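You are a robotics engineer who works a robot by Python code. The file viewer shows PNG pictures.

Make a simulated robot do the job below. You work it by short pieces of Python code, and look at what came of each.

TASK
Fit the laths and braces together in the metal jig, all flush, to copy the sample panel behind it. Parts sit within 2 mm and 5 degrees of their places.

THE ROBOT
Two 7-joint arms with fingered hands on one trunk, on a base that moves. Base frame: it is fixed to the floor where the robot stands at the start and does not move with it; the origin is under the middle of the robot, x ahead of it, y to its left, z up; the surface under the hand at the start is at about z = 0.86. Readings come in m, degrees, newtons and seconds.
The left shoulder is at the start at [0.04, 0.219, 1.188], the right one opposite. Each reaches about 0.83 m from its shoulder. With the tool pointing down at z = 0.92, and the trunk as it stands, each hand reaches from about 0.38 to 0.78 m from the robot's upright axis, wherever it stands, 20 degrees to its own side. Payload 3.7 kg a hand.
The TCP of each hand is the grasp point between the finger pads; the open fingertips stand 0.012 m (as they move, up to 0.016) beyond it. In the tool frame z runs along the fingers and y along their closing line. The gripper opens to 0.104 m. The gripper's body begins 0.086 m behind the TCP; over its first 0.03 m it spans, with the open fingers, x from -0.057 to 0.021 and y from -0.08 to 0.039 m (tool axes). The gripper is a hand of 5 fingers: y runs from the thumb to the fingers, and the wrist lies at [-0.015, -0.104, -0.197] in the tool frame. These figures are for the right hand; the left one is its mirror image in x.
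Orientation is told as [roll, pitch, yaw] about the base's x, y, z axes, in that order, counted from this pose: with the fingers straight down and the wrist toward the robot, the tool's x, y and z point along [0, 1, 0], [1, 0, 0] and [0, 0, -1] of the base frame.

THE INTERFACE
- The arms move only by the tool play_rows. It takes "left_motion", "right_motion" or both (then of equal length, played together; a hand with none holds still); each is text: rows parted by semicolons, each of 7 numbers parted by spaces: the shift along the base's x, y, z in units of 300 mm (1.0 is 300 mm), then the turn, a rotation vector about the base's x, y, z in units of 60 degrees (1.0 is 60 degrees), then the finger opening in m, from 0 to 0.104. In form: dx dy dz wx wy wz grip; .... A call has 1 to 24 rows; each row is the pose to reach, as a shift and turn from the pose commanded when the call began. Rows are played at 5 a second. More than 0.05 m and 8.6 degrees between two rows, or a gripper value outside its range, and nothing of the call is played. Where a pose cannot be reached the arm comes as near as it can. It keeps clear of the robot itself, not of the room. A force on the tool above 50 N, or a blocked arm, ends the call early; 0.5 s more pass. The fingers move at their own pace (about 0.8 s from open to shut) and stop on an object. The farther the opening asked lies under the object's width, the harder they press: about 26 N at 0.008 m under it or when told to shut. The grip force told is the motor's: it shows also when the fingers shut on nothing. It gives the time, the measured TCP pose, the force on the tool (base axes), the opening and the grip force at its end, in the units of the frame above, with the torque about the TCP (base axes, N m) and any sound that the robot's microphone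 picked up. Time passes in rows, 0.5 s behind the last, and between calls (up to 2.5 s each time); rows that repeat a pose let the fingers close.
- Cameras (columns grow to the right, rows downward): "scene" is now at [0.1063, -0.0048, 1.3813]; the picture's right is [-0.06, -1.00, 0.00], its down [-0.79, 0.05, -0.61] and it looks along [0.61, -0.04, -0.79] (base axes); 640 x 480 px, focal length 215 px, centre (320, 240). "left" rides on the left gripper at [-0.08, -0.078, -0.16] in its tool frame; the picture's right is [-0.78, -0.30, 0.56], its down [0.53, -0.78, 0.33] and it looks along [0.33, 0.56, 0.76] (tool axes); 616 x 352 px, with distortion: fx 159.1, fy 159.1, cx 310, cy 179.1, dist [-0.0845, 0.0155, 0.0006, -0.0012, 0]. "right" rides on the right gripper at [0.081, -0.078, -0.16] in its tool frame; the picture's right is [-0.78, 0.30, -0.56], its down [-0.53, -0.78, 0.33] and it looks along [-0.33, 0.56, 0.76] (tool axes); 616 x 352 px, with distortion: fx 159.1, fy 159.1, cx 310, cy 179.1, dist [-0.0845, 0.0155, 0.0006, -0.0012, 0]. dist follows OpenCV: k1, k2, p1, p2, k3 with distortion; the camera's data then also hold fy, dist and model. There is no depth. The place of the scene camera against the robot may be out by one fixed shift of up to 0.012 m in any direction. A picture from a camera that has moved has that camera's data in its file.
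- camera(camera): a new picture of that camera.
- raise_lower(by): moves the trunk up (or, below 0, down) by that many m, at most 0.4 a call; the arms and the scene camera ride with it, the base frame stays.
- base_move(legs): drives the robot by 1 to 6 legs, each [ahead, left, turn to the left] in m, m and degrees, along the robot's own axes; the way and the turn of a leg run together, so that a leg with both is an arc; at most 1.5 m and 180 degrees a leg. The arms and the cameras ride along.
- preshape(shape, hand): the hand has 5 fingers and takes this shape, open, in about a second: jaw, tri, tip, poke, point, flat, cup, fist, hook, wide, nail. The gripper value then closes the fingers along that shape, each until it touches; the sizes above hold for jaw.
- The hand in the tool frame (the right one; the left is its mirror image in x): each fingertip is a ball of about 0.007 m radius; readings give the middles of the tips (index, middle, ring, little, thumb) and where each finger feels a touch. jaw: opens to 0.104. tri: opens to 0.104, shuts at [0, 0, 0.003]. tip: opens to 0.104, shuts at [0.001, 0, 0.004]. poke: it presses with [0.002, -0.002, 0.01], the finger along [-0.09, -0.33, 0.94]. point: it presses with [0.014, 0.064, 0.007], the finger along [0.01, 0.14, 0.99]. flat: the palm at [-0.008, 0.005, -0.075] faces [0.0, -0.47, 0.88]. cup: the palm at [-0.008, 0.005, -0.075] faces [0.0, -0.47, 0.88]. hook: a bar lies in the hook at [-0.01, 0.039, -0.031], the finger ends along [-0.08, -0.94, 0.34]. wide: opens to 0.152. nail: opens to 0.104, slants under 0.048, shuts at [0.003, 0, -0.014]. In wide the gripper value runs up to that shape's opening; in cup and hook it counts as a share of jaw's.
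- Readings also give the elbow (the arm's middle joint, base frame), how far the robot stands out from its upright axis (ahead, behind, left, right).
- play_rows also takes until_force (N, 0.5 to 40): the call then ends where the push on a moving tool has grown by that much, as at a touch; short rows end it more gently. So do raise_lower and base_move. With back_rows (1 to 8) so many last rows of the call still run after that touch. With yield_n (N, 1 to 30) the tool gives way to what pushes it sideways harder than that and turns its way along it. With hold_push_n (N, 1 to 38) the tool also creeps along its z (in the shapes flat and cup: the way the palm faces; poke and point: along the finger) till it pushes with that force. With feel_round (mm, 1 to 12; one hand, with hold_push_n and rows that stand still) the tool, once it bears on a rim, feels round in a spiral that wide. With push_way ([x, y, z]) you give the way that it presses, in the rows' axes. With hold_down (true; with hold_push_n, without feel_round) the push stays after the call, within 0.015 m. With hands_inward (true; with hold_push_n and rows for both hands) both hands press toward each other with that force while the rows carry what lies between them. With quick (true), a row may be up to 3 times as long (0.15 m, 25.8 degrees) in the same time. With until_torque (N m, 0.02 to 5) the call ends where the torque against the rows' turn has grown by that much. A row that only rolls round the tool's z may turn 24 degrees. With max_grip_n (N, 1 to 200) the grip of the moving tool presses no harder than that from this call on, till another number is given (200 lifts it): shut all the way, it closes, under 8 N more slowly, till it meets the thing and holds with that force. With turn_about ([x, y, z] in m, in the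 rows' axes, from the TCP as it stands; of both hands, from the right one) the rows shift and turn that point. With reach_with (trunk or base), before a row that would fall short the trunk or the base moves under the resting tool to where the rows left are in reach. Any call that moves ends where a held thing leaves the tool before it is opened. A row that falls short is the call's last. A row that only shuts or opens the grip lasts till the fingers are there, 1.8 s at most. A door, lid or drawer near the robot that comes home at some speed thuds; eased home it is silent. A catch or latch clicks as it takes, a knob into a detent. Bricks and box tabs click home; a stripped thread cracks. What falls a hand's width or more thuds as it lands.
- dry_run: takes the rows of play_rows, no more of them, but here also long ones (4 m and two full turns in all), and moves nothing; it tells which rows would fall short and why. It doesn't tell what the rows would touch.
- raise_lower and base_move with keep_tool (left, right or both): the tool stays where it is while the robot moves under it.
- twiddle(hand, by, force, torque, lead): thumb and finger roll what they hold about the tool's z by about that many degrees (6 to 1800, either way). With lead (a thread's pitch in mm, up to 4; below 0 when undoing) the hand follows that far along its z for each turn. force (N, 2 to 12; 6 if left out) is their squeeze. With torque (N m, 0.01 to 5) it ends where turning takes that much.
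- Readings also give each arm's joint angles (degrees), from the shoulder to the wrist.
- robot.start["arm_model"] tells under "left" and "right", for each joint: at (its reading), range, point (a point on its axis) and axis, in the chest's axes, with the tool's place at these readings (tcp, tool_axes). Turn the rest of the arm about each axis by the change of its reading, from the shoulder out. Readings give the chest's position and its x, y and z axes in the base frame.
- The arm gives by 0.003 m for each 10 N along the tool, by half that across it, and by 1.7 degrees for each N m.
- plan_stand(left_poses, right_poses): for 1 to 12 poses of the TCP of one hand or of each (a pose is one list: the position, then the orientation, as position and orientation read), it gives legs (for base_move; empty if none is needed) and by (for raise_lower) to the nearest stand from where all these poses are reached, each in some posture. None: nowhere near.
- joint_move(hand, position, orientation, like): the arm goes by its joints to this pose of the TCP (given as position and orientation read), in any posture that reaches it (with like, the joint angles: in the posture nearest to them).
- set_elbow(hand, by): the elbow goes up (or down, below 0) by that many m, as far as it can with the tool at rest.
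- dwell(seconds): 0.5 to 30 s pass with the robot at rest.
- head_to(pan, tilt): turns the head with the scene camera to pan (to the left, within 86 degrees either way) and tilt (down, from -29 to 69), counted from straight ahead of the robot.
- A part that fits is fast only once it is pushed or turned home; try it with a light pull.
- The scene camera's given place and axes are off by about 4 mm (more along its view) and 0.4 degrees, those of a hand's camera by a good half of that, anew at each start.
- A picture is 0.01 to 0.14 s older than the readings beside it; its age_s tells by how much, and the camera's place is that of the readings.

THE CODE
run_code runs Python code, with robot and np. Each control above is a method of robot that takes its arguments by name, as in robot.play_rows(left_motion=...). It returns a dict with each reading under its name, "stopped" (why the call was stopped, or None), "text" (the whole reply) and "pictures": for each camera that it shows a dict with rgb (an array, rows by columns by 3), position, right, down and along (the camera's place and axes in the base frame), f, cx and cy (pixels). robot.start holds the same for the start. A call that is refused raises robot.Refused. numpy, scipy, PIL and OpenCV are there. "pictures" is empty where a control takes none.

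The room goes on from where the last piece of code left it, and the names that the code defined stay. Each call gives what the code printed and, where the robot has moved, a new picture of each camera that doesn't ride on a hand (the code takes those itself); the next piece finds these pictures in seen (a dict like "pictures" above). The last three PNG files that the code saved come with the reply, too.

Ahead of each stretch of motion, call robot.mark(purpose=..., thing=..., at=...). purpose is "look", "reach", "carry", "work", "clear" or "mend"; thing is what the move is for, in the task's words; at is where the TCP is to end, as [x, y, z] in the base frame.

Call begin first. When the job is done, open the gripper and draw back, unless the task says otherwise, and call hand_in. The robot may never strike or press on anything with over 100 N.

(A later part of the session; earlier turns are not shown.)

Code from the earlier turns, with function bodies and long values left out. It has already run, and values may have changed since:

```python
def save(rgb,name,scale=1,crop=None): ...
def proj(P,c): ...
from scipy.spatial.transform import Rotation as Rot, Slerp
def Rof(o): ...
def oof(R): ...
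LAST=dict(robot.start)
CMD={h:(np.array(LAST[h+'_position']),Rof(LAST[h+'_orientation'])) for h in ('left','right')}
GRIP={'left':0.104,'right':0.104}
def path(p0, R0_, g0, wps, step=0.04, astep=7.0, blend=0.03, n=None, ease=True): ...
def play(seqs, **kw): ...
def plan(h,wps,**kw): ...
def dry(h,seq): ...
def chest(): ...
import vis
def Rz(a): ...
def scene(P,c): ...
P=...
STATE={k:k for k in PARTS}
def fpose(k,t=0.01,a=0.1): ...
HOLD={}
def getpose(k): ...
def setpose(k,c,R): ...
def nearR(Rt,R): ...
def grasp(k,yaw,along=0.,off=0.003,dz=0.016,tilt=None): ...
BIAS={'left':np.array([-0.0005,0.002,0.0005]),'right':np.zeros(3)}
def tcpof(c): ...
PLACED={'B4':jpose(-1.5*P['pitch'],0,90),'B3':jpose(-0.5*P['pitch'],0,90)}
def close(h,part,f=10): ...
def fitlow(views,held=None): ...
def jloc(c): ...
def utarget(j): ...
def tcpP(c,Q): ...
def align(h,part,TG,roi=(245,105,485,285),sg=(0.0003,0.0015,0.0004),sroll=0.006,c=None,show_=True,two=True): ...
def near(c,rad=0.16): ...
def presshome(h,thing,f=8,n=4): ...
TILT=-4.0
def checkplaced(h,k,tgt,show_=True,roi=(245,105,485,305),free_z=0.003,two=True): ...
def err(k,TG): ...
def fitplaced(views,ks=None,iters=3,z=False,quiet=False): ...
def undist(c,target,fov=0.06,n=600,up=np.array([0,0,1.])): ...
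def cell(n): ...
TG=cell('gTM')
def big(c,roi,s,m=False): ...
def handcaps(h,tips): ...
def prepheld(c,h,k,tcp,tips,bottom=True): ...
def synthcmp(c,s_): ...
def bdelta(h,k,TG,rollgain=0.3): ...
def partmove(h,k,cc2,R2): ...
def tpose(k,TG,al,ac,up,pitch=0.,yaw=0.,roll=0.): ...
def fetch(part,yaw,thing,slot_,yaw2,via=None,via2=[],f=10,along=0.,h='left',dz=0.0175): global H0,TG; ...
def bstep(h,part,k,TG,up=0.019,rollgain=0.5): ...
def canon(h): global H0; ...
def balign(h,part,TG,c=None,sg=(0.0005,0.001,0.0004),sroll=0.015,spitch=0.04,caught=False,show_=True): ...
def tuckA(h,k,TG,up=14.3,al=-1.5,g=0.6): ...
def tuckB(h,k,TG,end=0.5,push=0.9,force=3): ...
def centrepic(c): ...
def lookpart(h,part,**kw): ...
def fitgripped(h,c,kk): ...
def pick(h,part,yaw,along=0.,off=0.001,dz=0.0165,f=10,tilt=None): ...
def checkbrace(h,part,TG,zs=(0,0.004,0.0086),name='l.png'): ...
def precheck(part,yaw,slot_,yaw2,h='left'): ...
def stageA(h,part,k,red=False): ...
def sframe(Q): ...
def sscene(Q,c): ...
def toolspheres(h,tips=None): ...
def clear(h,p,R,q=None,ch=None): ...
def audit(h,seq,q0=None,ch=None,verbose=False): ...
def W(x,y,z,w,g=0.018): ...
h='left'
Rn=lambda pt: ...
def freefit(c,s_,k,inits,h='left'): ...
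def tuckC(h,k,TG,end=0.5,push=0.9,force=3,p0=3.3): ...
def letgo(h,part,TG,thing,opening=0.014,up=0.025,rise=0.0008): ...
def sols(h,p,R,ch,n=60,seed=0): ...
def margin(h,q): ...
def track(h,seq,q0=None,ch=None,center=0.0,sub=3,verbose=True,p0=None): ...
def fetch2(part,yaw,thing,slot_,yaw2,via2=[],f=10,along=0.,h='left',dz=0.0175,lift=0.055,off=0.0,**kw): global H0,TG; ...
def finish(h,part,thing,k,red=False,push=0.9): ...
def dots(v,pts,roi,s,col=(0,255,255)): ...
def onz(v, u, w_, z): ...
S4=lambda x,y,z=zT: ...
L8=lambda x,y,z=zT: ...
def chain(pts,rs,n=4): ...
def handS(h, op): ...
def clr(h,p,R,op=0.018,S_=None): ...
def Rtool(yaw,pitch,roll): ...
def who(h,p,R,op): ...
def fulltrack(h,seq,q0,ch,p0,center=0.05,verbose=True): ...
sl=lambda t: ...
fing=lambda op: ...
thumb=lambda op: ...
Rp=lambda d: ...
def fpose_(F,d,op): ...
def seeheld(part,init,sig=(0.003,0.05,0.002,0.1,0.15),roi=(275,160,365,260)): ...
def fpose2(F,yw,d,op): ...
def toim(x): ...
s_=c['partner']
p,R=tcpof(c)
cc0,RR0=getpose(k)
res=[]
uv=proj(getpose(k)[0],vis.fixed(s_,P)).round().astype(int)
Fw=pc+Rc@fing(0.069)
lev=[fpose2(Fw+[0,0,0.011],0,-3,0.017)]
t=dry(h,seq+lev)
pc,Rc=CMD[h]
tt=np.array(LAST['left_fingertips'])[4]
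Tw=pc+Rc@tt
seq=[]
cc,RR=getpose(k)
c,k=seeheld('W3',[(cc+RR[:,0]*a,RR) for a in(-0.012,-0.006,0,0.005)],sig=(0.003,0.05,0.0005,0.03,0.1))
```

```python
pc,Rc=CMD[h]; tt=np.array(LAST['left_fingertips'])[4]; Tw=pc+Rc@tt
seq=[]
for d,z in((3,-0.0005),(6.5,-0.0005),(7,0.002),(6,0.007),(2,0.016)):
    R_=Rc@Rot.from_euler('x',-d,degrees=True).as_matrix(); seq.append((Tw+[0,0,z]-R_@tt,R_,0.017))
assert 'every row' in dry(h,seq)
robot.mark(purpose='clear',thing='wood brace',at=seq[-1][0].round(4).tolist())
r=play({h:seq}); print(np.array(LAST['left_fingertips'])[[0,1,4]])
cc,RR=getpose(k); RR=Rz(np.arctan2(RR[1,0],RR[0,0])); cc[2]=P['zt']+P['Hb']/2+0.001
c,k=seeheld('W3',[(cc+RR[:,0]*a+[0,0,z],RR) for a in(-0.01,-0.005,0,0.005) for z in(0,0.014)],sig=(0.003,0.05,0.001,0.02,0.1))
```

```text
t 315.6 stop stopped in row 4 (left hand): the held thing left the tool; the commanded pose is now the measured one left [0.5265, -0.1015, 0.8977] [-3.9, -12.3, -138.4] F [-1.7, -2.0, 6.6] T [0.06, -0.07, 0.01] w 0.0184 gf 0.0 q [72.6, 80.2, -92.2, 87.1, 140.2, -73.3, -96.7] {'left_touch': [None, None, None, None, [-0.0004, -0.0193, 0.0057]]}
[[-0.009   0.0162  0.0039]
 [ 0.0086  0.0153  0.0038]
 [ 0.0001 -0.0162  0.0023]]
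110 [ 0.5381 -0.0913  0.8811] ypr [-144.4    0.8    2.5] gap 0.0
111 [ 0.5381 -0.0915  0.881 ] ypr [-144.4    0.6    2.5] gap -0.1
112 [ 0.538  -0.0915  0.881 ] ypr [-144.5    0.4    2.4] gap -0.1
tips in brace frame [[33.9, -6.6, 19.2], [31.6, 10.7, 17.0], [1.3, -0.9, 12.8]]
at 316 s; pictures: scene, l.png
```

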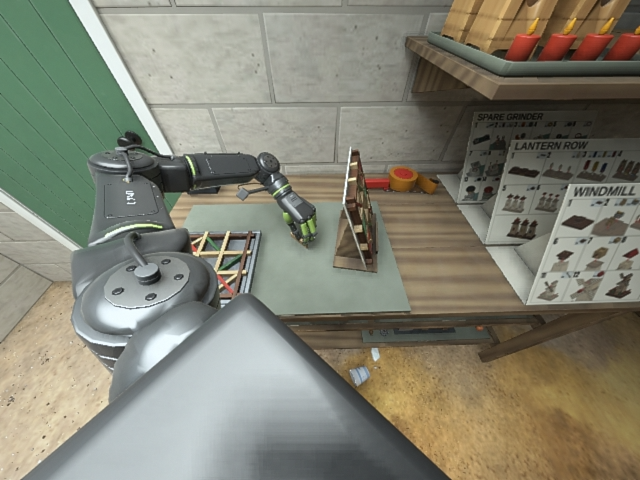

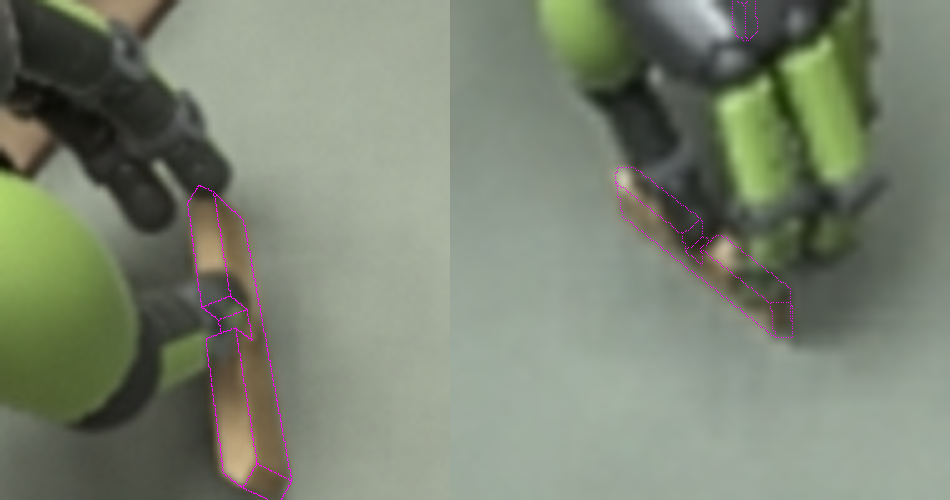

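```python
pc,Rc=CMD[h]; tt=np.array(LAST['left_fingertips'])[4]; Tw=pc+Rc@tt
seq=[]
for d,z in((0,0.0015),(0,0.004),(2,0.009),(7,0.016)):
    R_=Rc@Rot.from_euler('x',d,degrees=True).as_matrix(); seq.append((Tw+[0,0,z]-R_@tt,R_,GRIP[h]))
print(GRIP[h])
robot.mark(purpose='clear',thing='wood brace',at=seq[-1][0].round(4).tolist())
r=play({h:seq}); print(np.array(LAST['left_fingertips'])[[0,1,4]])
cc,RR=getpose(k); RR=Rz(np.arctan2(RR[1,0],RR[0,0])); cc[2]=P['zt']+P['Hb']/2+0.001
c,k=seeheld('W3',[(cc+RR[:,0]*a+[0,0,z],RR) for a in(-0.003,0.003) for z in(0,0.014)],sig=(0.003,0.05,0.001,0.02,0.1))
```

```text
0.017
t 317.3 stop None left [0.5263, -0.0999, 0.9109] [-3.7, -5.3, -138.8] F [-0.9, -0.3, 0.8] T [0.0, 0.02, -0.01] w 0.0184 gf 0.1 q [75.8, 81.3, -90.9, 92.9, 131.2, -72.7, -87.7] {}
[[-0.009   0.0162  0.0039]
 [ 0.0086  0.0153  0.0038]
 [ 0.     -0.0177  0.0029]]
79 [ 0.5422 -0.0867  0.8819] ypr [-144.7    0.5    1.2] gap 0.8
80 [ 0.5422 -0.0867  0.8819] ypr [-144.7    0.4    1.1] gap 0.8
128 [ 0.5416 -0.0894  0.8941] ypr [-144.8    0.4   -0.6] gap 13.0
tips in brace frame [[39.7, -6.4, 27.4], [37.2, 10.9, 25.8], [5.2, -0.7, 24.2]]
at 317 s; pictures: scene, l.png
```

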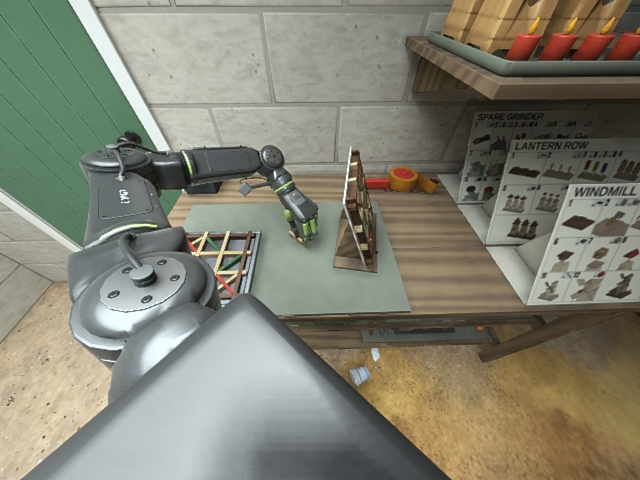

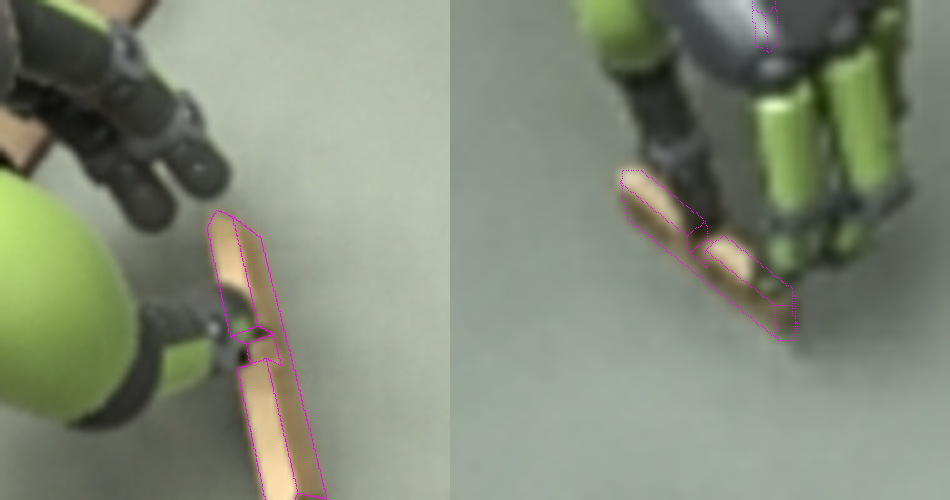

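```python
cc,RR=getpose(k); p,R=tcpof(c); dlt=np.array(LAST['left_position'])-p; print(dlt.round(4))
P['W3_x'],P['W3_y'],P['W3_a']=cc[0]+dlt[0],cc[1]+dlt[1],np.arctan2(RR[1,0],RR[0,0]); STATE['W3']='W3'
pg,Rg=grasp('W3',-54,0,0.001,0.018); p0,R0=CMD[h]
seq=plan(h,[((p0+pg)/2*[1,1,0]+[0,0,0.918],Rof([-1,TILT,-100]),0.017),(pg+[0,0,0.022],Rg,0.017)],astep=8.3)
ct,Rt=cell('wTR'); pt=ct+[0,0,0.009]; R2_=Rof([0,TILT,-54])
more=path(pg,Rg,0.018,[(pg+[0,0,0.04],Rg,0.018),(pt+[0,0,0.045],R2_,0.018),(pt,R2_,0.018)])
t=dry(h,seq+[(pg,Rg,0.018)]+more); print(t[:200]); q=fulltrack(h,seq+more,LAST['left_joint angles'],chest(),CMD[h]); assert 'every row' in t
robot.mark(purpose='reach',thing='wood brace',at=pg.round(4).tolist())
r=play({h:seq})
c=lookpart(h,'W3'); save(vis.overlay(c,P,scene,(245,125,455,285),5),'l.png')
```

```text
[0.0022 0.0004 0.0003]
every row is in reach
left fingertips at the last pose, as now bent (base frame): [[0.546, 0.078, 0.898], [0.56, 0.089, 0.898], [0.557, 0.12, 0.955], [0.565, 0.128, 0.962], [0.533, 0.111, 0.897]]
[ 0.527 -0.101  0.912] [  -4.   -5. -135.] 0.017 [ 70.  83. -85.  94. 130. -70. -84.] elbow [0.48 0.21 1.17] [ 61. 228. 292. 290.  28.] 158 0.000
[ 0.529 -0.1    0.914] [  -3.   -5. -127.] 0.017 [ 66.  86. -81.  98. 129. -64. -79.] elbow [0.48 0.22 1.17] [ 65. 240. 292. 289.  29.] 169 0.000
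[ 0.531 -0.098  0.915] [  -3.   -4. -119.] 0.017 [ 63.  89. -79. 101. 128. -58. -73.] elbow [0.47 0.24 1.18] [ 66. 254. 292. 289.  30.] 177 0.000
[ 0.533 -0.097  0.916] [  -2.   -4. -112.] 0.017 [ 61.  92. -78. 105. 126. -51. -66.] elbow [0.46 0.25 1.19] [ 69. 269. 293. 290.  31.] 184 0.000
[ 0.534 -0.095  0.916] [  -2.   -4. -104.] 0.017 [ 59.  94. -77. 109. 123. -45. -58.] elbow [0.45 0.26 1.2 ] [ 73. 284. 295. 291.  32.] 188 0.000
[ 0.536 -0.094  0.917] [ -1.  -4. -96.] 0.017 [ 58.  97. -77. 112. 118. -39. -49.] elbow [0.44 0.27 1.2 ] [ 78. 300. 296. 293.  32.] 190 0.000
[ 0.538 -0.093  0.916] [ -1.  -4. -89.] 0.017 [ 56.  99. -77. 116. 111. -33. -36.] elbow [0.44 0.27 1.21] [ 81. 310. 293. 295.  32.] 189 0.000
[ 0.539 -0.091  0.916] [ -1.  -4. -81.] 0.017 [ 53. 100. -75. 119.  99. -28. -20.] elbow [0.43 0.28 1.22] [ 83. 309. 289. 292.  31.] 187 0.000
[ 0.541 -0.09   0.915] [ -0.  -4. -73.] 0.017 [ 50. 101. -74. 122.  84. -26.   1.] elbow [0.43 0.28 1.22] [ 86. 308. 286. 289.  30.] 182 0.000
[ 0.543 -0.089  0.914] [ -0.  -4. -66.] 0.017 [ 49. 102. -74. 125.  66. -27.  23.] elbow [0.43 0.28 1.22] [ 89. 308. 285. 288.  29.] 176 0.000
[ 0.544 -0.088  0.913] [ -0.  -4. -58.] 0.017 [ 50. 102. -75. 128.  52. -31.  42.] elbow [0.43 0.28 1.22] [ 93. 308. 284. 287.  28.] 168 0.000
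[ 0.545 -0.087  0.912] [  0.  -4. -55.] 0.017 [ 50. 101. -75. 129.  47. -33.  49.] elbow [0.43 0.28 1.22] [ 95. 309. 285. 287.  28.] 165 0.000
[ 0.545 -0.087  0.91 ] [  0.  -4. -55.] 0.018 [ 49. 101. -74. 129.  46. -33.  50.] elbow [0.43 0.28 1.22] [ 93. 309. 284. 287.  25.] 164 0.000
[ 0.545 -0.064  0.932] [  0.  -4. -55.] 0.018 [ 47. 108. -71. 131.  54. -29.  45.] elbow [0.41 0.29 1.25] [118. 313. 305. 306.  48.] 187 0.000
[ 0.544 -0.029  0.936] [  0.  -4. -54.] 0.018 [ 44. 115. -73. 131.  57. -21.  40.] elbow [0.39 0.3  1.28] [153. 320. 335. 335.  51.] 219 0.000
[0.544 0.007 0.939] [  0.  -4. -54.] 0.018 [ 39. 122. -75. 130.  63. -12.  33.] elbow [0.36 0.3  1.31] [184. 327. 364. 365.  54.] 250 0.000
[0.544 0.042 0.942] [  0.  -4. -54.] 0.018 [ 26. 129. -74. 129.  69.   3.  29.] elbow [0.36 0.28 1.36] [216. 333. 395. 395.  57.] 264 0.000
[0.543 0.077 0.944] [  0.  -4. -54.] 0.018 [ 18. 134. -77. 126.  64.  15.  33.] elbow [0.36 0.26 1.39] [247. 340. 426. 426.  59.] 264 0.000
[0.543 0.095 0.918] [ -0.  -4. -54.] 0.018 [ 23. 129. -84. 124.  63.  15.  29.] elbow [0.36 0.27 1.36] [255. 343. 438. 440.  33.] 264 0.000
[0.543 0.095 0.902] [ -0.  -4. -54.] 0.018 [ 27. 126. -87. 123.  65.  13.  25.] elbow [0.36 0.29 1.34] [251. 343. 437. 440.  17.] 264 0.000
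t 320.2 stop None left [0.5447, -0.0847, 0.9121] [-0.1, -4.0, -54.7] F [0.1, 0.0, 0.5] T [0.01, 0.01, 0.02] w 0.0173 gf 0.0 q [70.2, 101.6, -92.7, 129.6, 49.1, -36.1, 44.7] {}
('W3', 0.5439, -0.0873, -144.95) moved [-0.52 -1.06 -0.29]
at 320 s; pictures: scene, l.png
```

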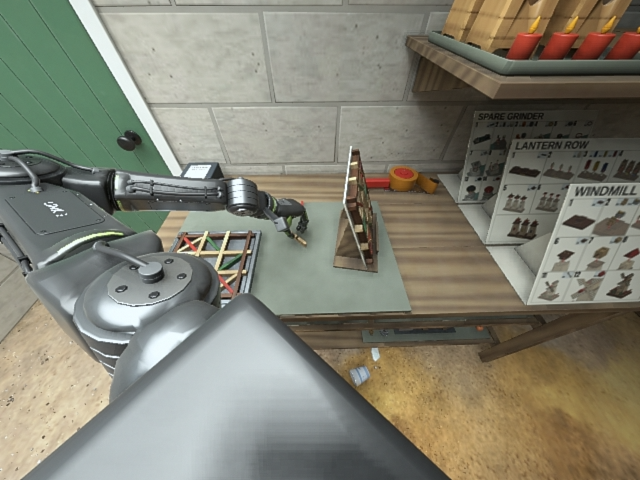

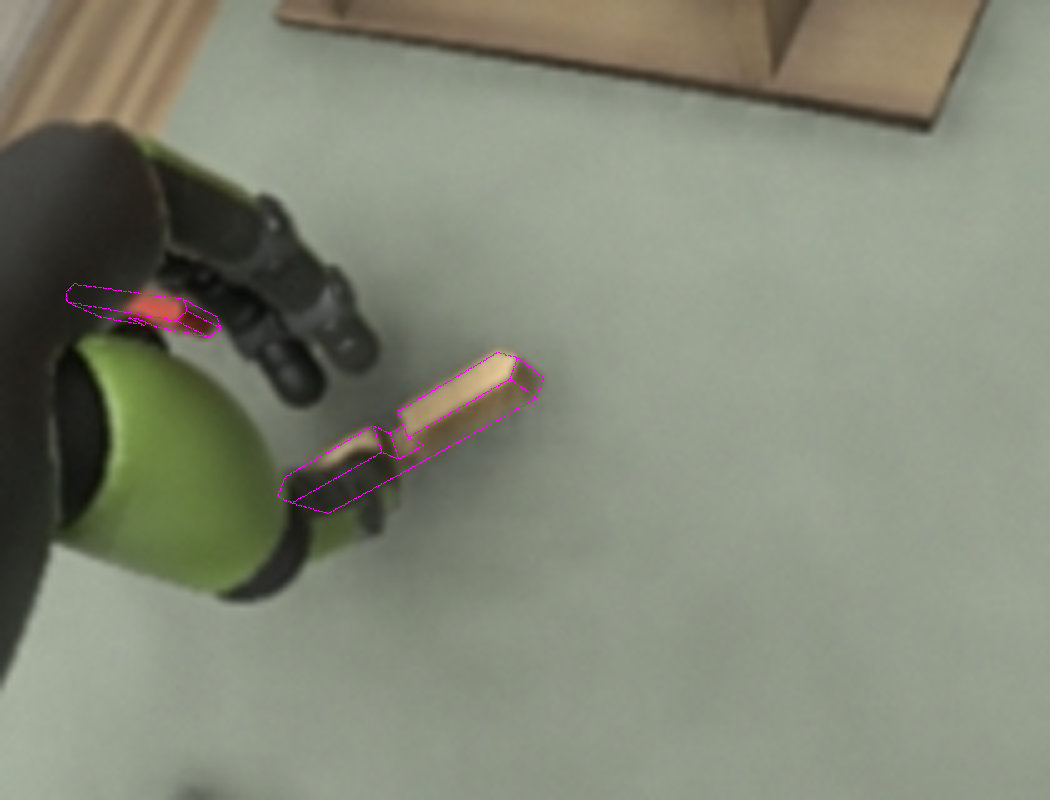

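```python
print(BIAS); BIAS['left']=np.array([-0.002,0.0,0.0])
c,k,_=fetch2('W3',-54,'wood brace','wTR',-54,lift=0.045,dz=0.018,off=0.001,f=10)
c,k,_=balign('left','W3',TG,c=c,sroll=0.3,sg=(0.0007,0.0015,0.0008)); print(np.array(c['tips'])[[0,1,4]])
```

```text
{'left': array([0., 0., 0.]), 'right': array([0., 0., 0.])}
('W3', 0.5439, -0.0873, -145.03) moved [ 0.03 -0.02 -0.08]
part cost 29
t 321.8 stop None left [0.5442, -0.0892, 0.8905] [0.0, -4.1, -55.1] F [0.0, -0.1, 0.5] T [-0.02, -0.01, -0.02] w 0.0173 gf 0.1 q [68.9, 99.4, -95.8, 127.9, 43.0, -33.5, 49.0] {}
t 322.9 stop None left [0.544, -0.0892, 0.8907] [0.0, -4.1, -55.1] F [-0.4, 0.2, 0.9] T [-0.03, 0.0, 0.01] w 0.0039 gf 9.9 q [68.9, 99.4, -95.7, 127.9, 43.0, -33.6, 49.0] {'left_mean force': [0.17, 0.03, 0.41], 'left_touch': [[-0.008, 0.0009, 0.0043], [0.0097, 0.0014, 0.0028], None, None, [-0.0006, -0.0056, 0.0033]], 'right_mean force': [0.15, -0.07, 0.1]}
gripped; in tool [-0.1 -3.2  9.1] yaw in tool -1.1 cost 37
t 324.8 stop None left [0.5463, 0.0955, 0.9239] [0.0, -4.4, -53.4] F [-0.3, 0.2, 0.1] T [0.0, -0.03, -0.02] w 0.0039 gf 10.2 q [72.1, 132.1, -100.5, 123.8, 104.9, -23.7, -25.1] {'left_touch': [[-0.0079, 0.0011, 0.0041], [0.0096, 0.0011, 0.0032], None, None, [0.0011, -0.0045, 0.0032]]}
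W3@h259 cost [69, 96] [54, 76] pic [-1.9, 0.5, -0.2, 4.5, -2.8, -0.2] slip [ 0.2 -0.2  0.3] turn [-5.4 -0.7 -0.4] near tip over top 3.8
part off target: along 3.3 across 2.0 up 21.6 mm; roll,pitch,yaw [-5.57 -0.94 -0.61]
W3@h259 cost [67, 103] [32, 71] pic [-1.6, 0.3, -0.0, 5.9, -0.9, -0.2] slip [ 0.  -0.   0.5] turn [-14.7   0.6  -0.1] near tip over top 4.7
part off target: along 3.0 across 0.9 up 21.5 mm; roll,pitch,yaw [-14.68   0.35  -0.38]
[[-0.0094  0.0063  0.0032]
 [ 0.0091  0.0061  0.0023]
 [ 0.0007 -0.0056  0.0008]]
at 325 s; pictures: scene, l0.png, l.png
```

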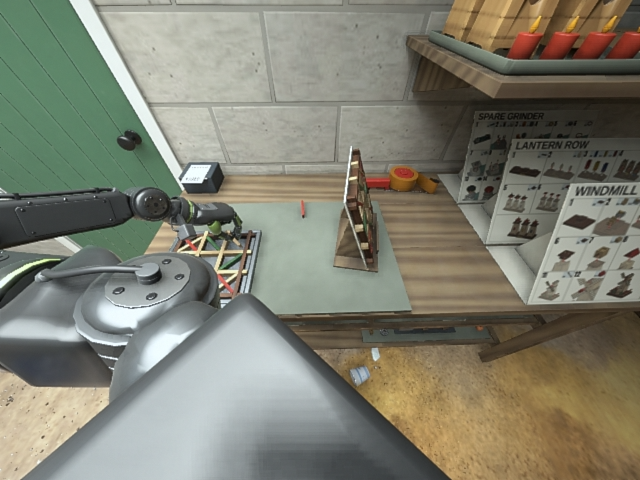

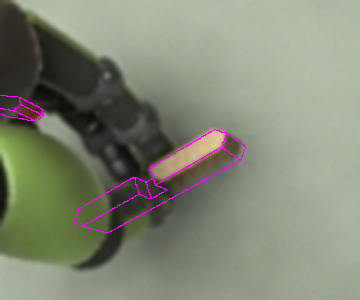

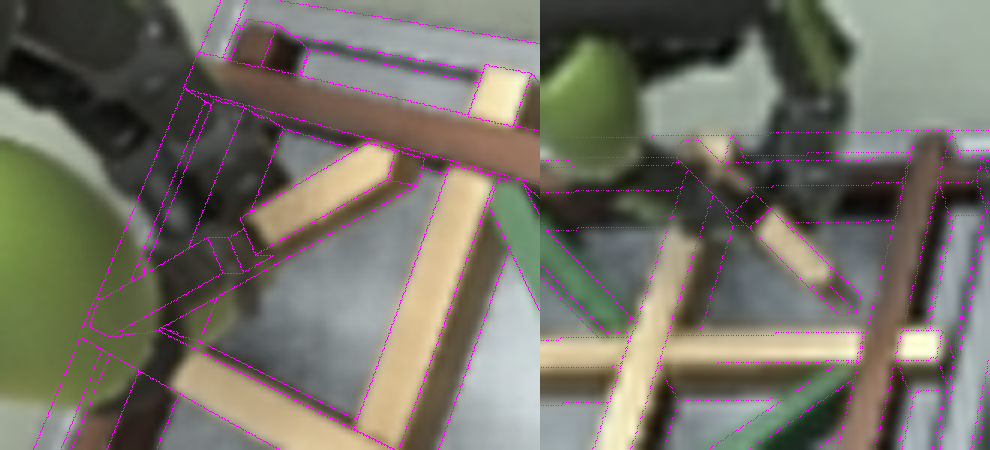

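```python
H0=HOLD['left']; d,w=err(k,TG)
seq=[(*partmove(h,k,*tpose(k,TG,al,0,z,0,0,r_)),0) for al,z,r_ in((2,21.6,-10.5),(0,21.2,-5.5),(-1.3,20.6,-1))]
more=[(*partmove(h,k,*tpose(k,TG,0,0,z,pt,0,-1)),0) for z,pt in((14,-2),(8,-3))]
t=dry(h,seq+more); print(t[:100]); q=fulltrack(h,seq+more,LAST['left_joint angles'],chest(),CMD[h]); assert 'every row' in t
robot.mark(purpose='carry',thing='wood brace',at=(seq[-1][0]-[0,0,0.013]).round(4).tolist())
r=play({h:seq})
c,k,_=balign('left','W3',TG,sroll=0.1)
```

```text
every row is in reach
left fingertips at the last pose, as now bent (base frame): [[0.542, 0.08, 0.9
[0.547 0.091 0.924] [  0.  -0. -53.] 0.000 [ 64. 129. -94. 124.  99. -24. -14.] elbow [0.3  0.35 1.27] [253. 335. 431. 433.  40.] 265 0.000
[0.546 0.089 0.924] [  1.   5. -53.] 0.000 [ 59. 126. -89. 124.  96. -28.  -7.] elbow [0.32 0.34 1.28] [244. 331. 428. 430.  38.] 265 0.000
[0.545 0.087 0.923] [  1.   9. -53.] 0.000 [ 56. 124. -85. 124.  94. -33.  -3.] elbow [0.33 0.34 1.28] [232. 327. 425. 428.  36.] 265 0.000
[0.546 0.088 0.916] [  3.   9. -52.] 0.000 [ 54. 124. -85. 125.  88. -31.   2.] elbow [0.34 0.33 1.28] [229. 328. 425. 428.  29.] 265 0.000
[0.546 0.088 0.91 ] [  4.   9. -52.] 0.000 [ 53. 123. -85. 125.  84. -29.   5.] elbow [0.34 0.33 1.28] [228. 329. 424. 428.  23.] 265 0.000
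t 325.8 stop None left [0.5452, 0.0898, 0.9217] [0.7, 9.3, -52.4] F [0.4, 0.0, 0.2] T [0.01, 0.03, -0.02] w 0.0039 gf 9.4 q [58.2, 124.7, -86.4, 123.6, 93.9, -33.5, -4.0] {'left_touch': [[-0.0087, 0.0011, 0.0041], [0.0091, 0.0014, 0.0026], None, None, [0.0005, -0.0049, 0.0025]]}
W3@h261 cost [75, 114] [49, 96] pic [-1.6, -0.4, -0.9, 3.4, -4.2, -0.0] slip [-0.2 -0.   0.1] turn [-0.5  1.3 -0.1] near tip over top 3.8
part off target: along -1.8 across -1.2 up 20.3 mm; roll,pitch,yaw [-1.75  1.08  0.37]
at 326 s; pictures: scene, l.png
```

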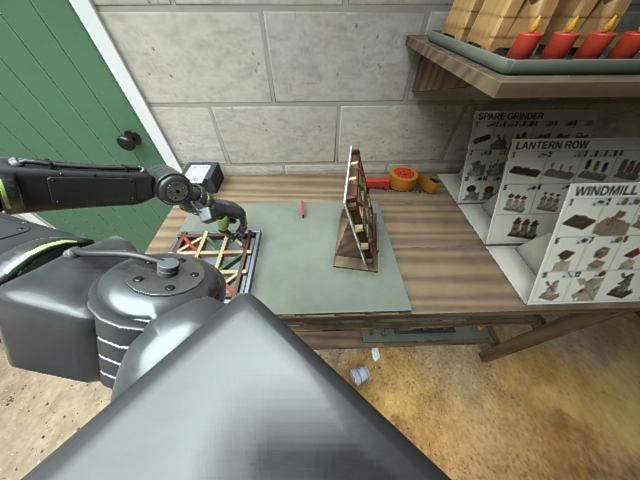

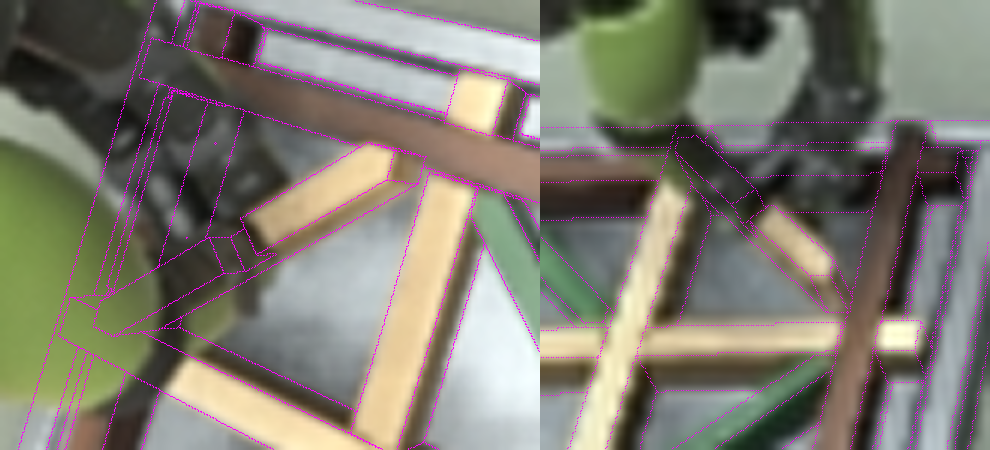

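```python
r=tuckA('left',k,TG,g=0.3,up=14.0,al=-1.6)
c,k,_=balign('left','W3',TG,caught=True,sroll=0.06)
```

```text
t 327.1 stop None left [0.5447, 0.0902, 0.9164] [0.7, 9.8, -52.4] F [1.7, 0.3, 1.3] T [-0.02, 0.03, -0.01] w 0.0036 gf 6.5 q [57.6, 123.9, -87.0, 123.3, 92.9, -33.1, -3.2] {'left_touch': [[-0.0083, 0.0006, 0.0042], [0.0092, 0.0019, 0.0035], None, None, [0.0006, -0.0052, 0.0044]]}
W3@h263 cost [77, 112] [50, 109] pic [-0.6, 0.2, 0.6, 2.2, -4.4, -1.0] slip [-0.1 -0.1  0.1] turn [-0.1  3.9 -0.3] near tip over top -0.2
part off target: along -1.9 across 0.4 up 14.5 mm; roll,pitch,yaw [-0.69  3.88  0.11]
at 327 s; pictures: scene, l.png
```

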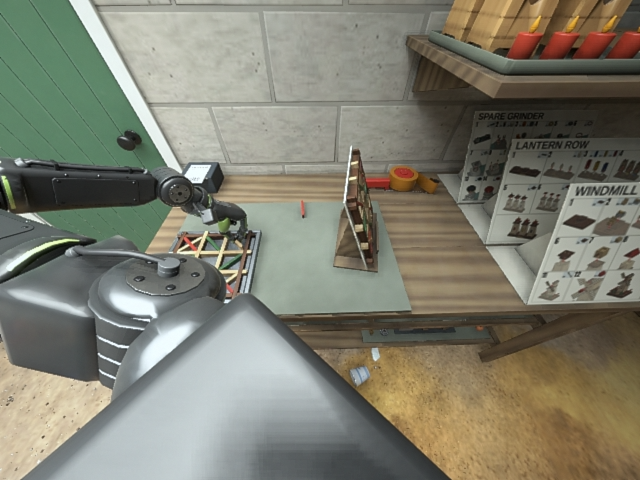

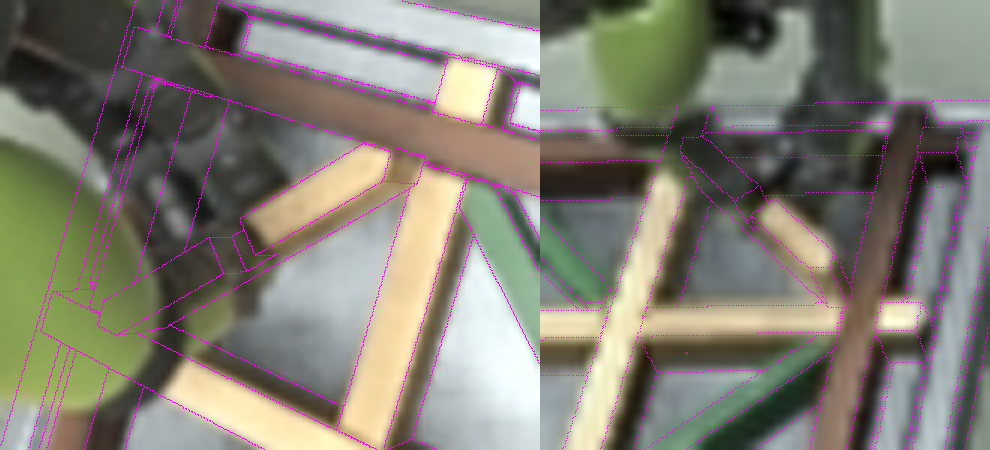

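```python
robot.mark(purpose='work',thing='wood brace',at=(CMD[h][0]-[0,0,0.008]).round(4).tolist())
r=tuckC('left',k,TG,end=7.0,push=1.0)
c,k,_=balign('left','W3',TG,spitch=0.1,sroll=0.06)
```

```text
t 328.8 stop None left [0.547, 0.0907, 0.9087] [3.6, 9.7, -52.0] F [-0.9, -0.8, 0.0] T [0.02, 0.01, 0.03] w 0.002 gf 9.2 q [56.1, 123.3, -87.6, 124.7, 84.4, -31.0, 3.4] {'left_touch': [[-0.0075, 0.0013, 0.0043], [0.0085, 0.0012, 0.0037], None, None, [0.0012, -0.0051, 0.0044]]}
W3@h265 cost [79, 116] [42, 99] pic [-1.2, -1.0, -0.7, 3.6, -0.7, -0.9] slip [-0.5 -0.1  0.2] turn [-1.4 -0.  -0.7] near tip over top -12.8
part off target: along 0.2 across -0.2 up 6.4 mm; roll,pitch,yaw [-1.82 -2.96 -0.34]
at 329 s; pictures: scene, l.png
```

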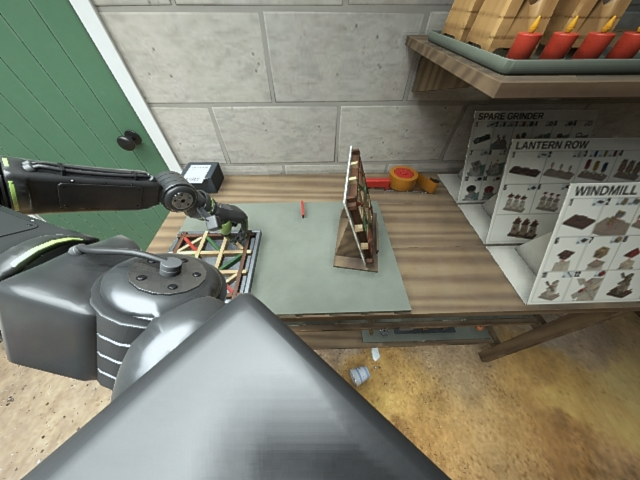

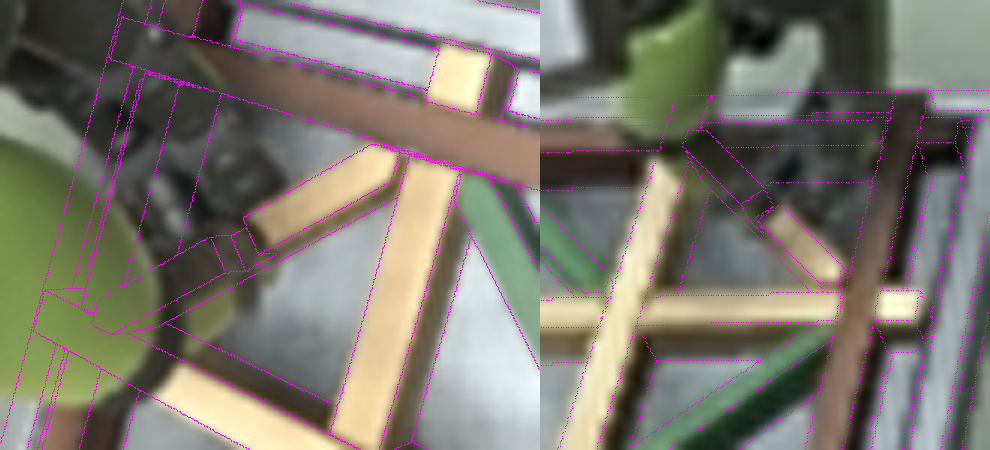

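```python
p,R=CMD[h]; robot.mark(purpose='clear',thing='wood brace',at=(p+[0,0,0.025]).round(4).tolist())
r=play({h:[(p+[0,0,z],R,0.0125) for z in(0.0006,0.0012,0.0018)]}); print(np.array(LAST['left_fingertips'])[[0,1,4]])
STATE['W3']='W3@j'; setpose('W3@j',*TG); PLACED['W3']=TG
c=checkbrace(h,'W3',TG,zs=(0,0.004,0.008),name='l2.png')
```

```text
t 330.2 stop None left [0.5467, 0.0905, 0.9094] [3.6, 9.7, -52.0] F [0.8, -2.6, -0.3] T [-0.01, -0.01, -0.01] w 0.011 gf 0.1 q [56.1, 123.5, -87.4, 124.8, 84.7, -31.1, 3.2] {'left_touch': [None, None, None, None, [0.0, -0.0087, 0.0022]]}
[[-0.0079  0.0116  0.0043]
 [ 0.0085  0.0109  0.0026]
 [ 0.     -0.0101  0.0023]]
W3@j off: along 0.4 across 1.2 up 1.6 mm; rpy [ 0.04  3.   -1.63] [(101, 1.6), (105, 1.7), (113, 2.7)]
at 330 s; pictures: scene, l2.png
```

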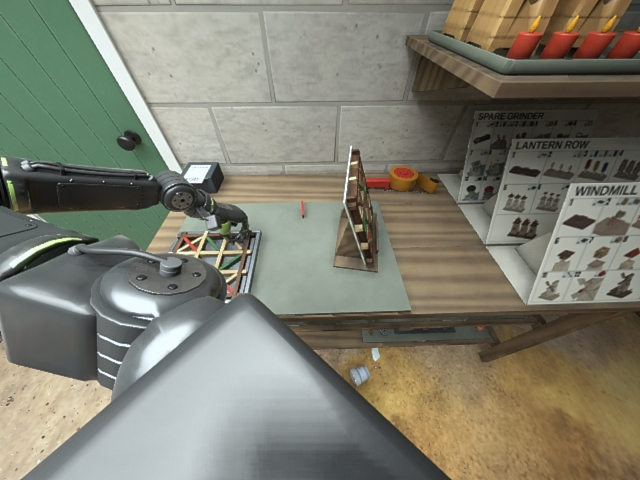

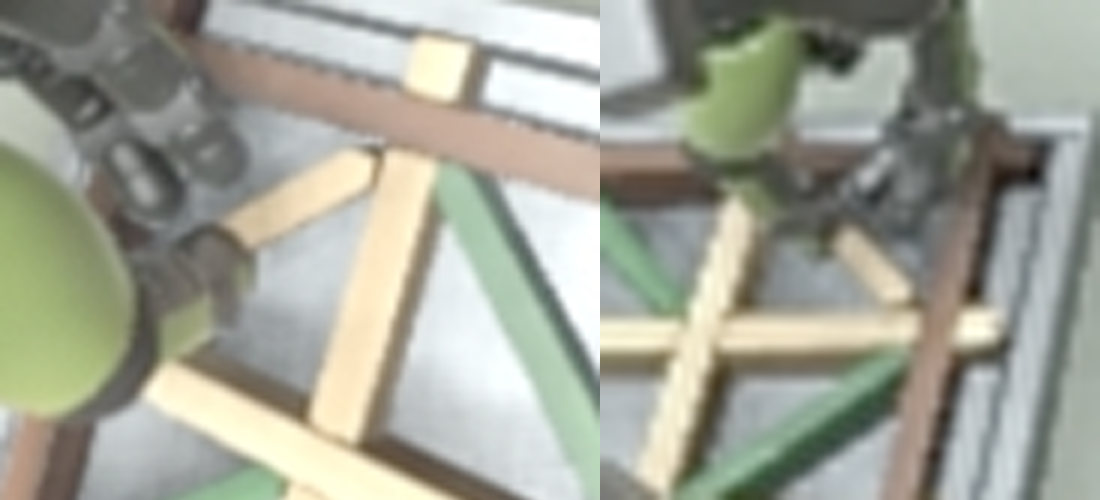

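```python
k='W3@j'; s_=c['partner']; Rt=nearR(TG[1],tcpof(c)[1]); res=[]
for up in(2,6):
  for ac,ro in((1,-8),(2,-16),(3,-25)):
    setpose(k,TG[0]+Rt@np.array([0,ac,up])/1000,Rt@Rot.from_euler('x',ro,degrees=True).as_matrix())
    for v in(c,s_): prepheld(v,h,k,tcpof(c),c['tips'])
    vis.NOISE=20.; vis.fit([c,s_],P,scene,{**fpose(k,0.002,0.03),k+'_z':0.004,k+'_p':0.05,k+'_r':0.3},iters=8,extra=[1,0.6,0.3,0],focus={k},gain=1.1,verbose=False); vis.NOISE=40.
    res.append((c['last']['cost']+s_['last']['cost'],getpose(k),err(k,TG),c['last']['cost']))
res.sort(key=lambda a:a[0])
for a in res: print(round(a[0]),round(a[3]),a[2][0].round(1),a[2][1].round(1))
setpose(k,*res[0][1]); cc,RR=getpose(k); p,R=tcpof(c); print('tips in cell frame',((p+np.array(c['tips'])[[0,1,4]]@R.T-TG[0])@Rt*1000).round(1).tolist())
uv=proj(cc,vis.fixed(s_,P)).round().astype(int)
save(np.concatenate([vis.overlay(c,P,scene,(285,175,360,240),7),vis.overlay(s_,P,scene,(uv[0]-17,uv[1]-17,uv[0]+18,uv[1]+18),13,col=(255,0,255))],1),'l.png')
```

```text
148 48 [0.4 0.7 3.9] [-6.8  1.4 -1.8]
149 48 [0.6 0.8 4.6] [-7.3  0.5 -1.5]
153 48 [0.6 0.7 3.9] [-6.9  1.  -1.7]
154 54 [ 1.4  2.  -0.5] [-39.5   0.5  -2. ]
156 57 [0.7 2.6 1.8] [-38.9   0.1  -1.8]
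163 59 [0.6 0.2 2.6] [-6.7  2.1 -2.2]
tips in cell frame [[-6.4, -15.2, 10.0], [9.8, -14.4, 12.9], [0.5, 6.0, 16.2]]
at 330 s; pictures: l.png
```

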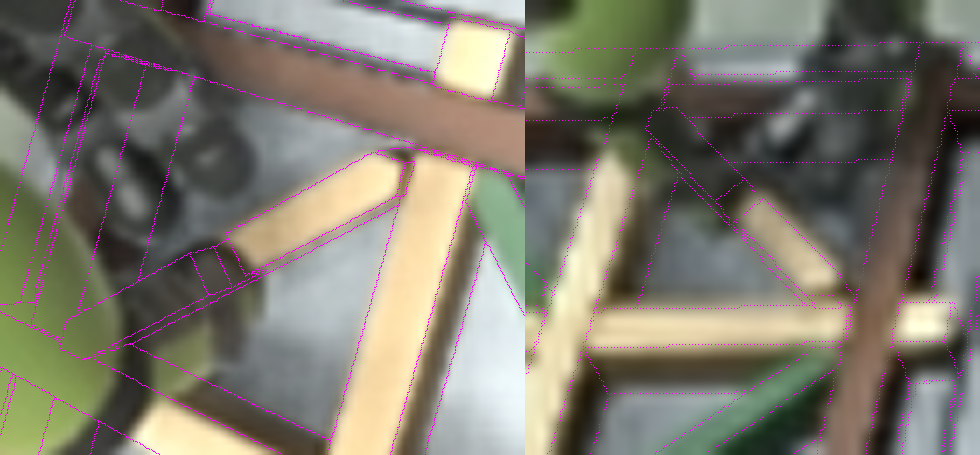

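```python
pc,Rc=CMD[h]; tt=np.array(LAST['left_fingertips'])[4]; Tw=pc+Rc@tt; seq=[]
for ac,dn,d,ro in((-1.5,0.5,2.5,1),(-2.8,2,6,2),(-3.2,3.8,9.5,3),(-3.2,5.6,12,3.5),(-3.2,7.4,13.5,3.5),(-3.2,9,13.7,3.5)):
    R_=Rc@Rot.from_euler('xy',[-d,-ro],degrees=True).as_matrix(); seq.append((Tw+Rt@np.array([0,ac,-dn])/1000-R_@tt,R_,0.0125))
print(oof(seq[-1][1])); assert 'every row' in dry(h,seq)
robot.mark(purpose='work',thing='wood brace',at=seq[-1][0].round(4).tolist())
r=play({h:seq},until_force=4); print(np.array(LAST['left_fingertips'])[[0,1,4]])
c=checkbrace(h,'W3',TG,zs=(0,0.004,0.008),name='l2.png'); p,R=tcpof(c); print('tips in cell frame',((p+np.array(c['tips'])[[0,1,4]]@R.T-TG[0])@Rt*1000).round(1).tolist())
```

```text
[  0.07924646  -3.77233028 -52.19350563]
t 332.2 stop stopped in row 6 (left hand): the force on the tool changed by as much as was asked; the commanded pose now lies on the row's line, as far along as the tool got left [0.5472, 0.0888, 0.9075] [-0.1, -3.7, -52.3] F [-0.8, -0.9, 1.8] T [0.0, 0.03, 0.02] w 0.0122 gf 0.1 q [66.1, 128.4, -101.0, 123.5, 101.1, -17.2, -19.4] {'left_touch': [None, None, None, None, [0.0001, -0.0117, 0.0025]]}
[[-0.0079  0.0116  0.0043]
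 [ 0.0085  0.0109  0.0026]
 [ 0.     -0.0117  0.0018]]
W3@j off: along -0.2 across 0.6 up 0.2 mm; rpy [-0.   -0.92 -0.46] [(113, 0.2), (115, 0.3), (145, 15.2)]
tips in cell frame [[-7.5, -18.3, 10.5], [8.9, -17.0, 12.2], [-0.4, 5.4, 11.5]]
at 332 s; pictures: scene, l2.png
```

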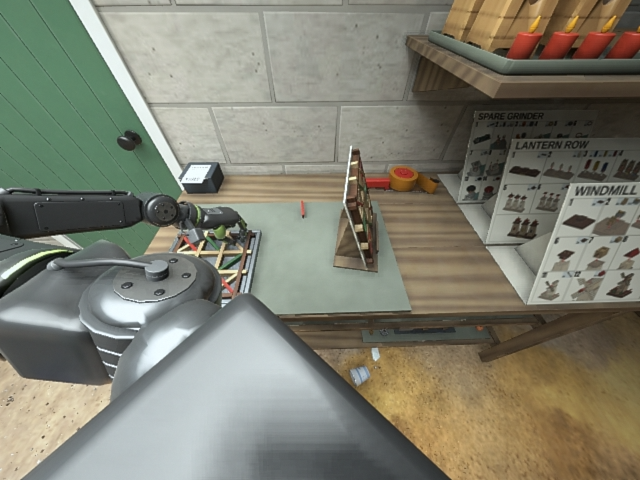

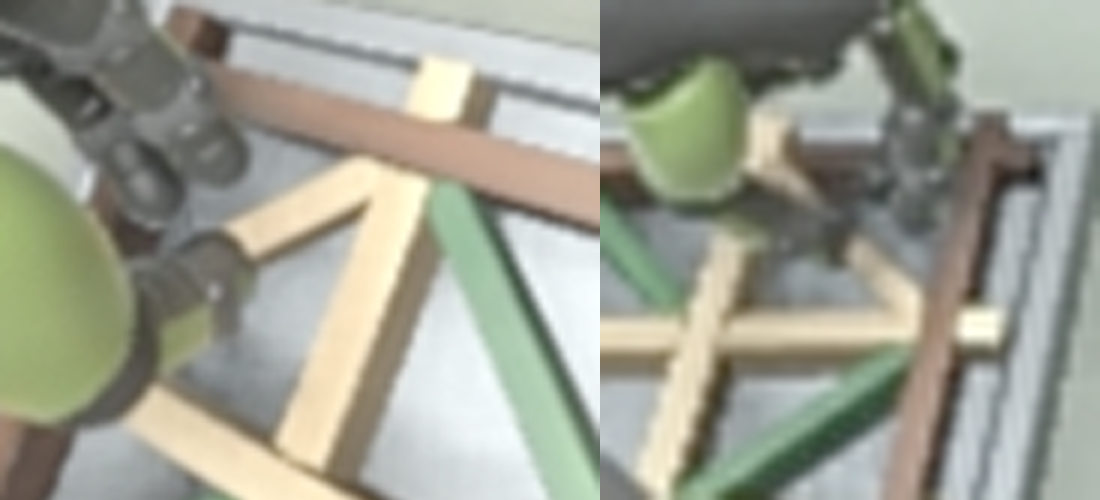

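```python
p,R=CMD[h]; robot.mark(purpose='clear',thing='wood brace',at=(p+Rt@[0,0.006,0.02]).round(4).tolist())
r=play({h:[(p+Rt@np.array([0,ac,z])/1000,R,0.018) for ac,z in((1.5,0),(3.5,0.3),(6,1))]}); print(np.array(LAST['left_fingertips'])[[0,1,4]])
c=checkbrace(h,'W3',TG,zs=(0,0.004),name='l2.png'); print(r.get('left_touch'))
```

```text
t 333.6 stop None left [0.5458, 0.0939, 0.9079] [-0.2, -3.7, -52.3] F [-0.6, -0.4, -0.2] T [0.03, -0.01, 0.02] w 0.0193 gf 0.1 q [67.5, 129.6, -101.9, 123.6, 102.8, -18.1, -21.9] {}
[[-0.0091  0.0161  0.0048]
 [ 0.0099  0.0156  0.0033]
 [ 0.0004 -0.0172  0.0031]]
W3@j off: along 0.7 across -0.2 up -0.1 mm; rpy [ 0.   -0.31  0.64] [(92, -0.1), (96, -0.2)]
None
at 334 s; pictures: scene, l2.png
```

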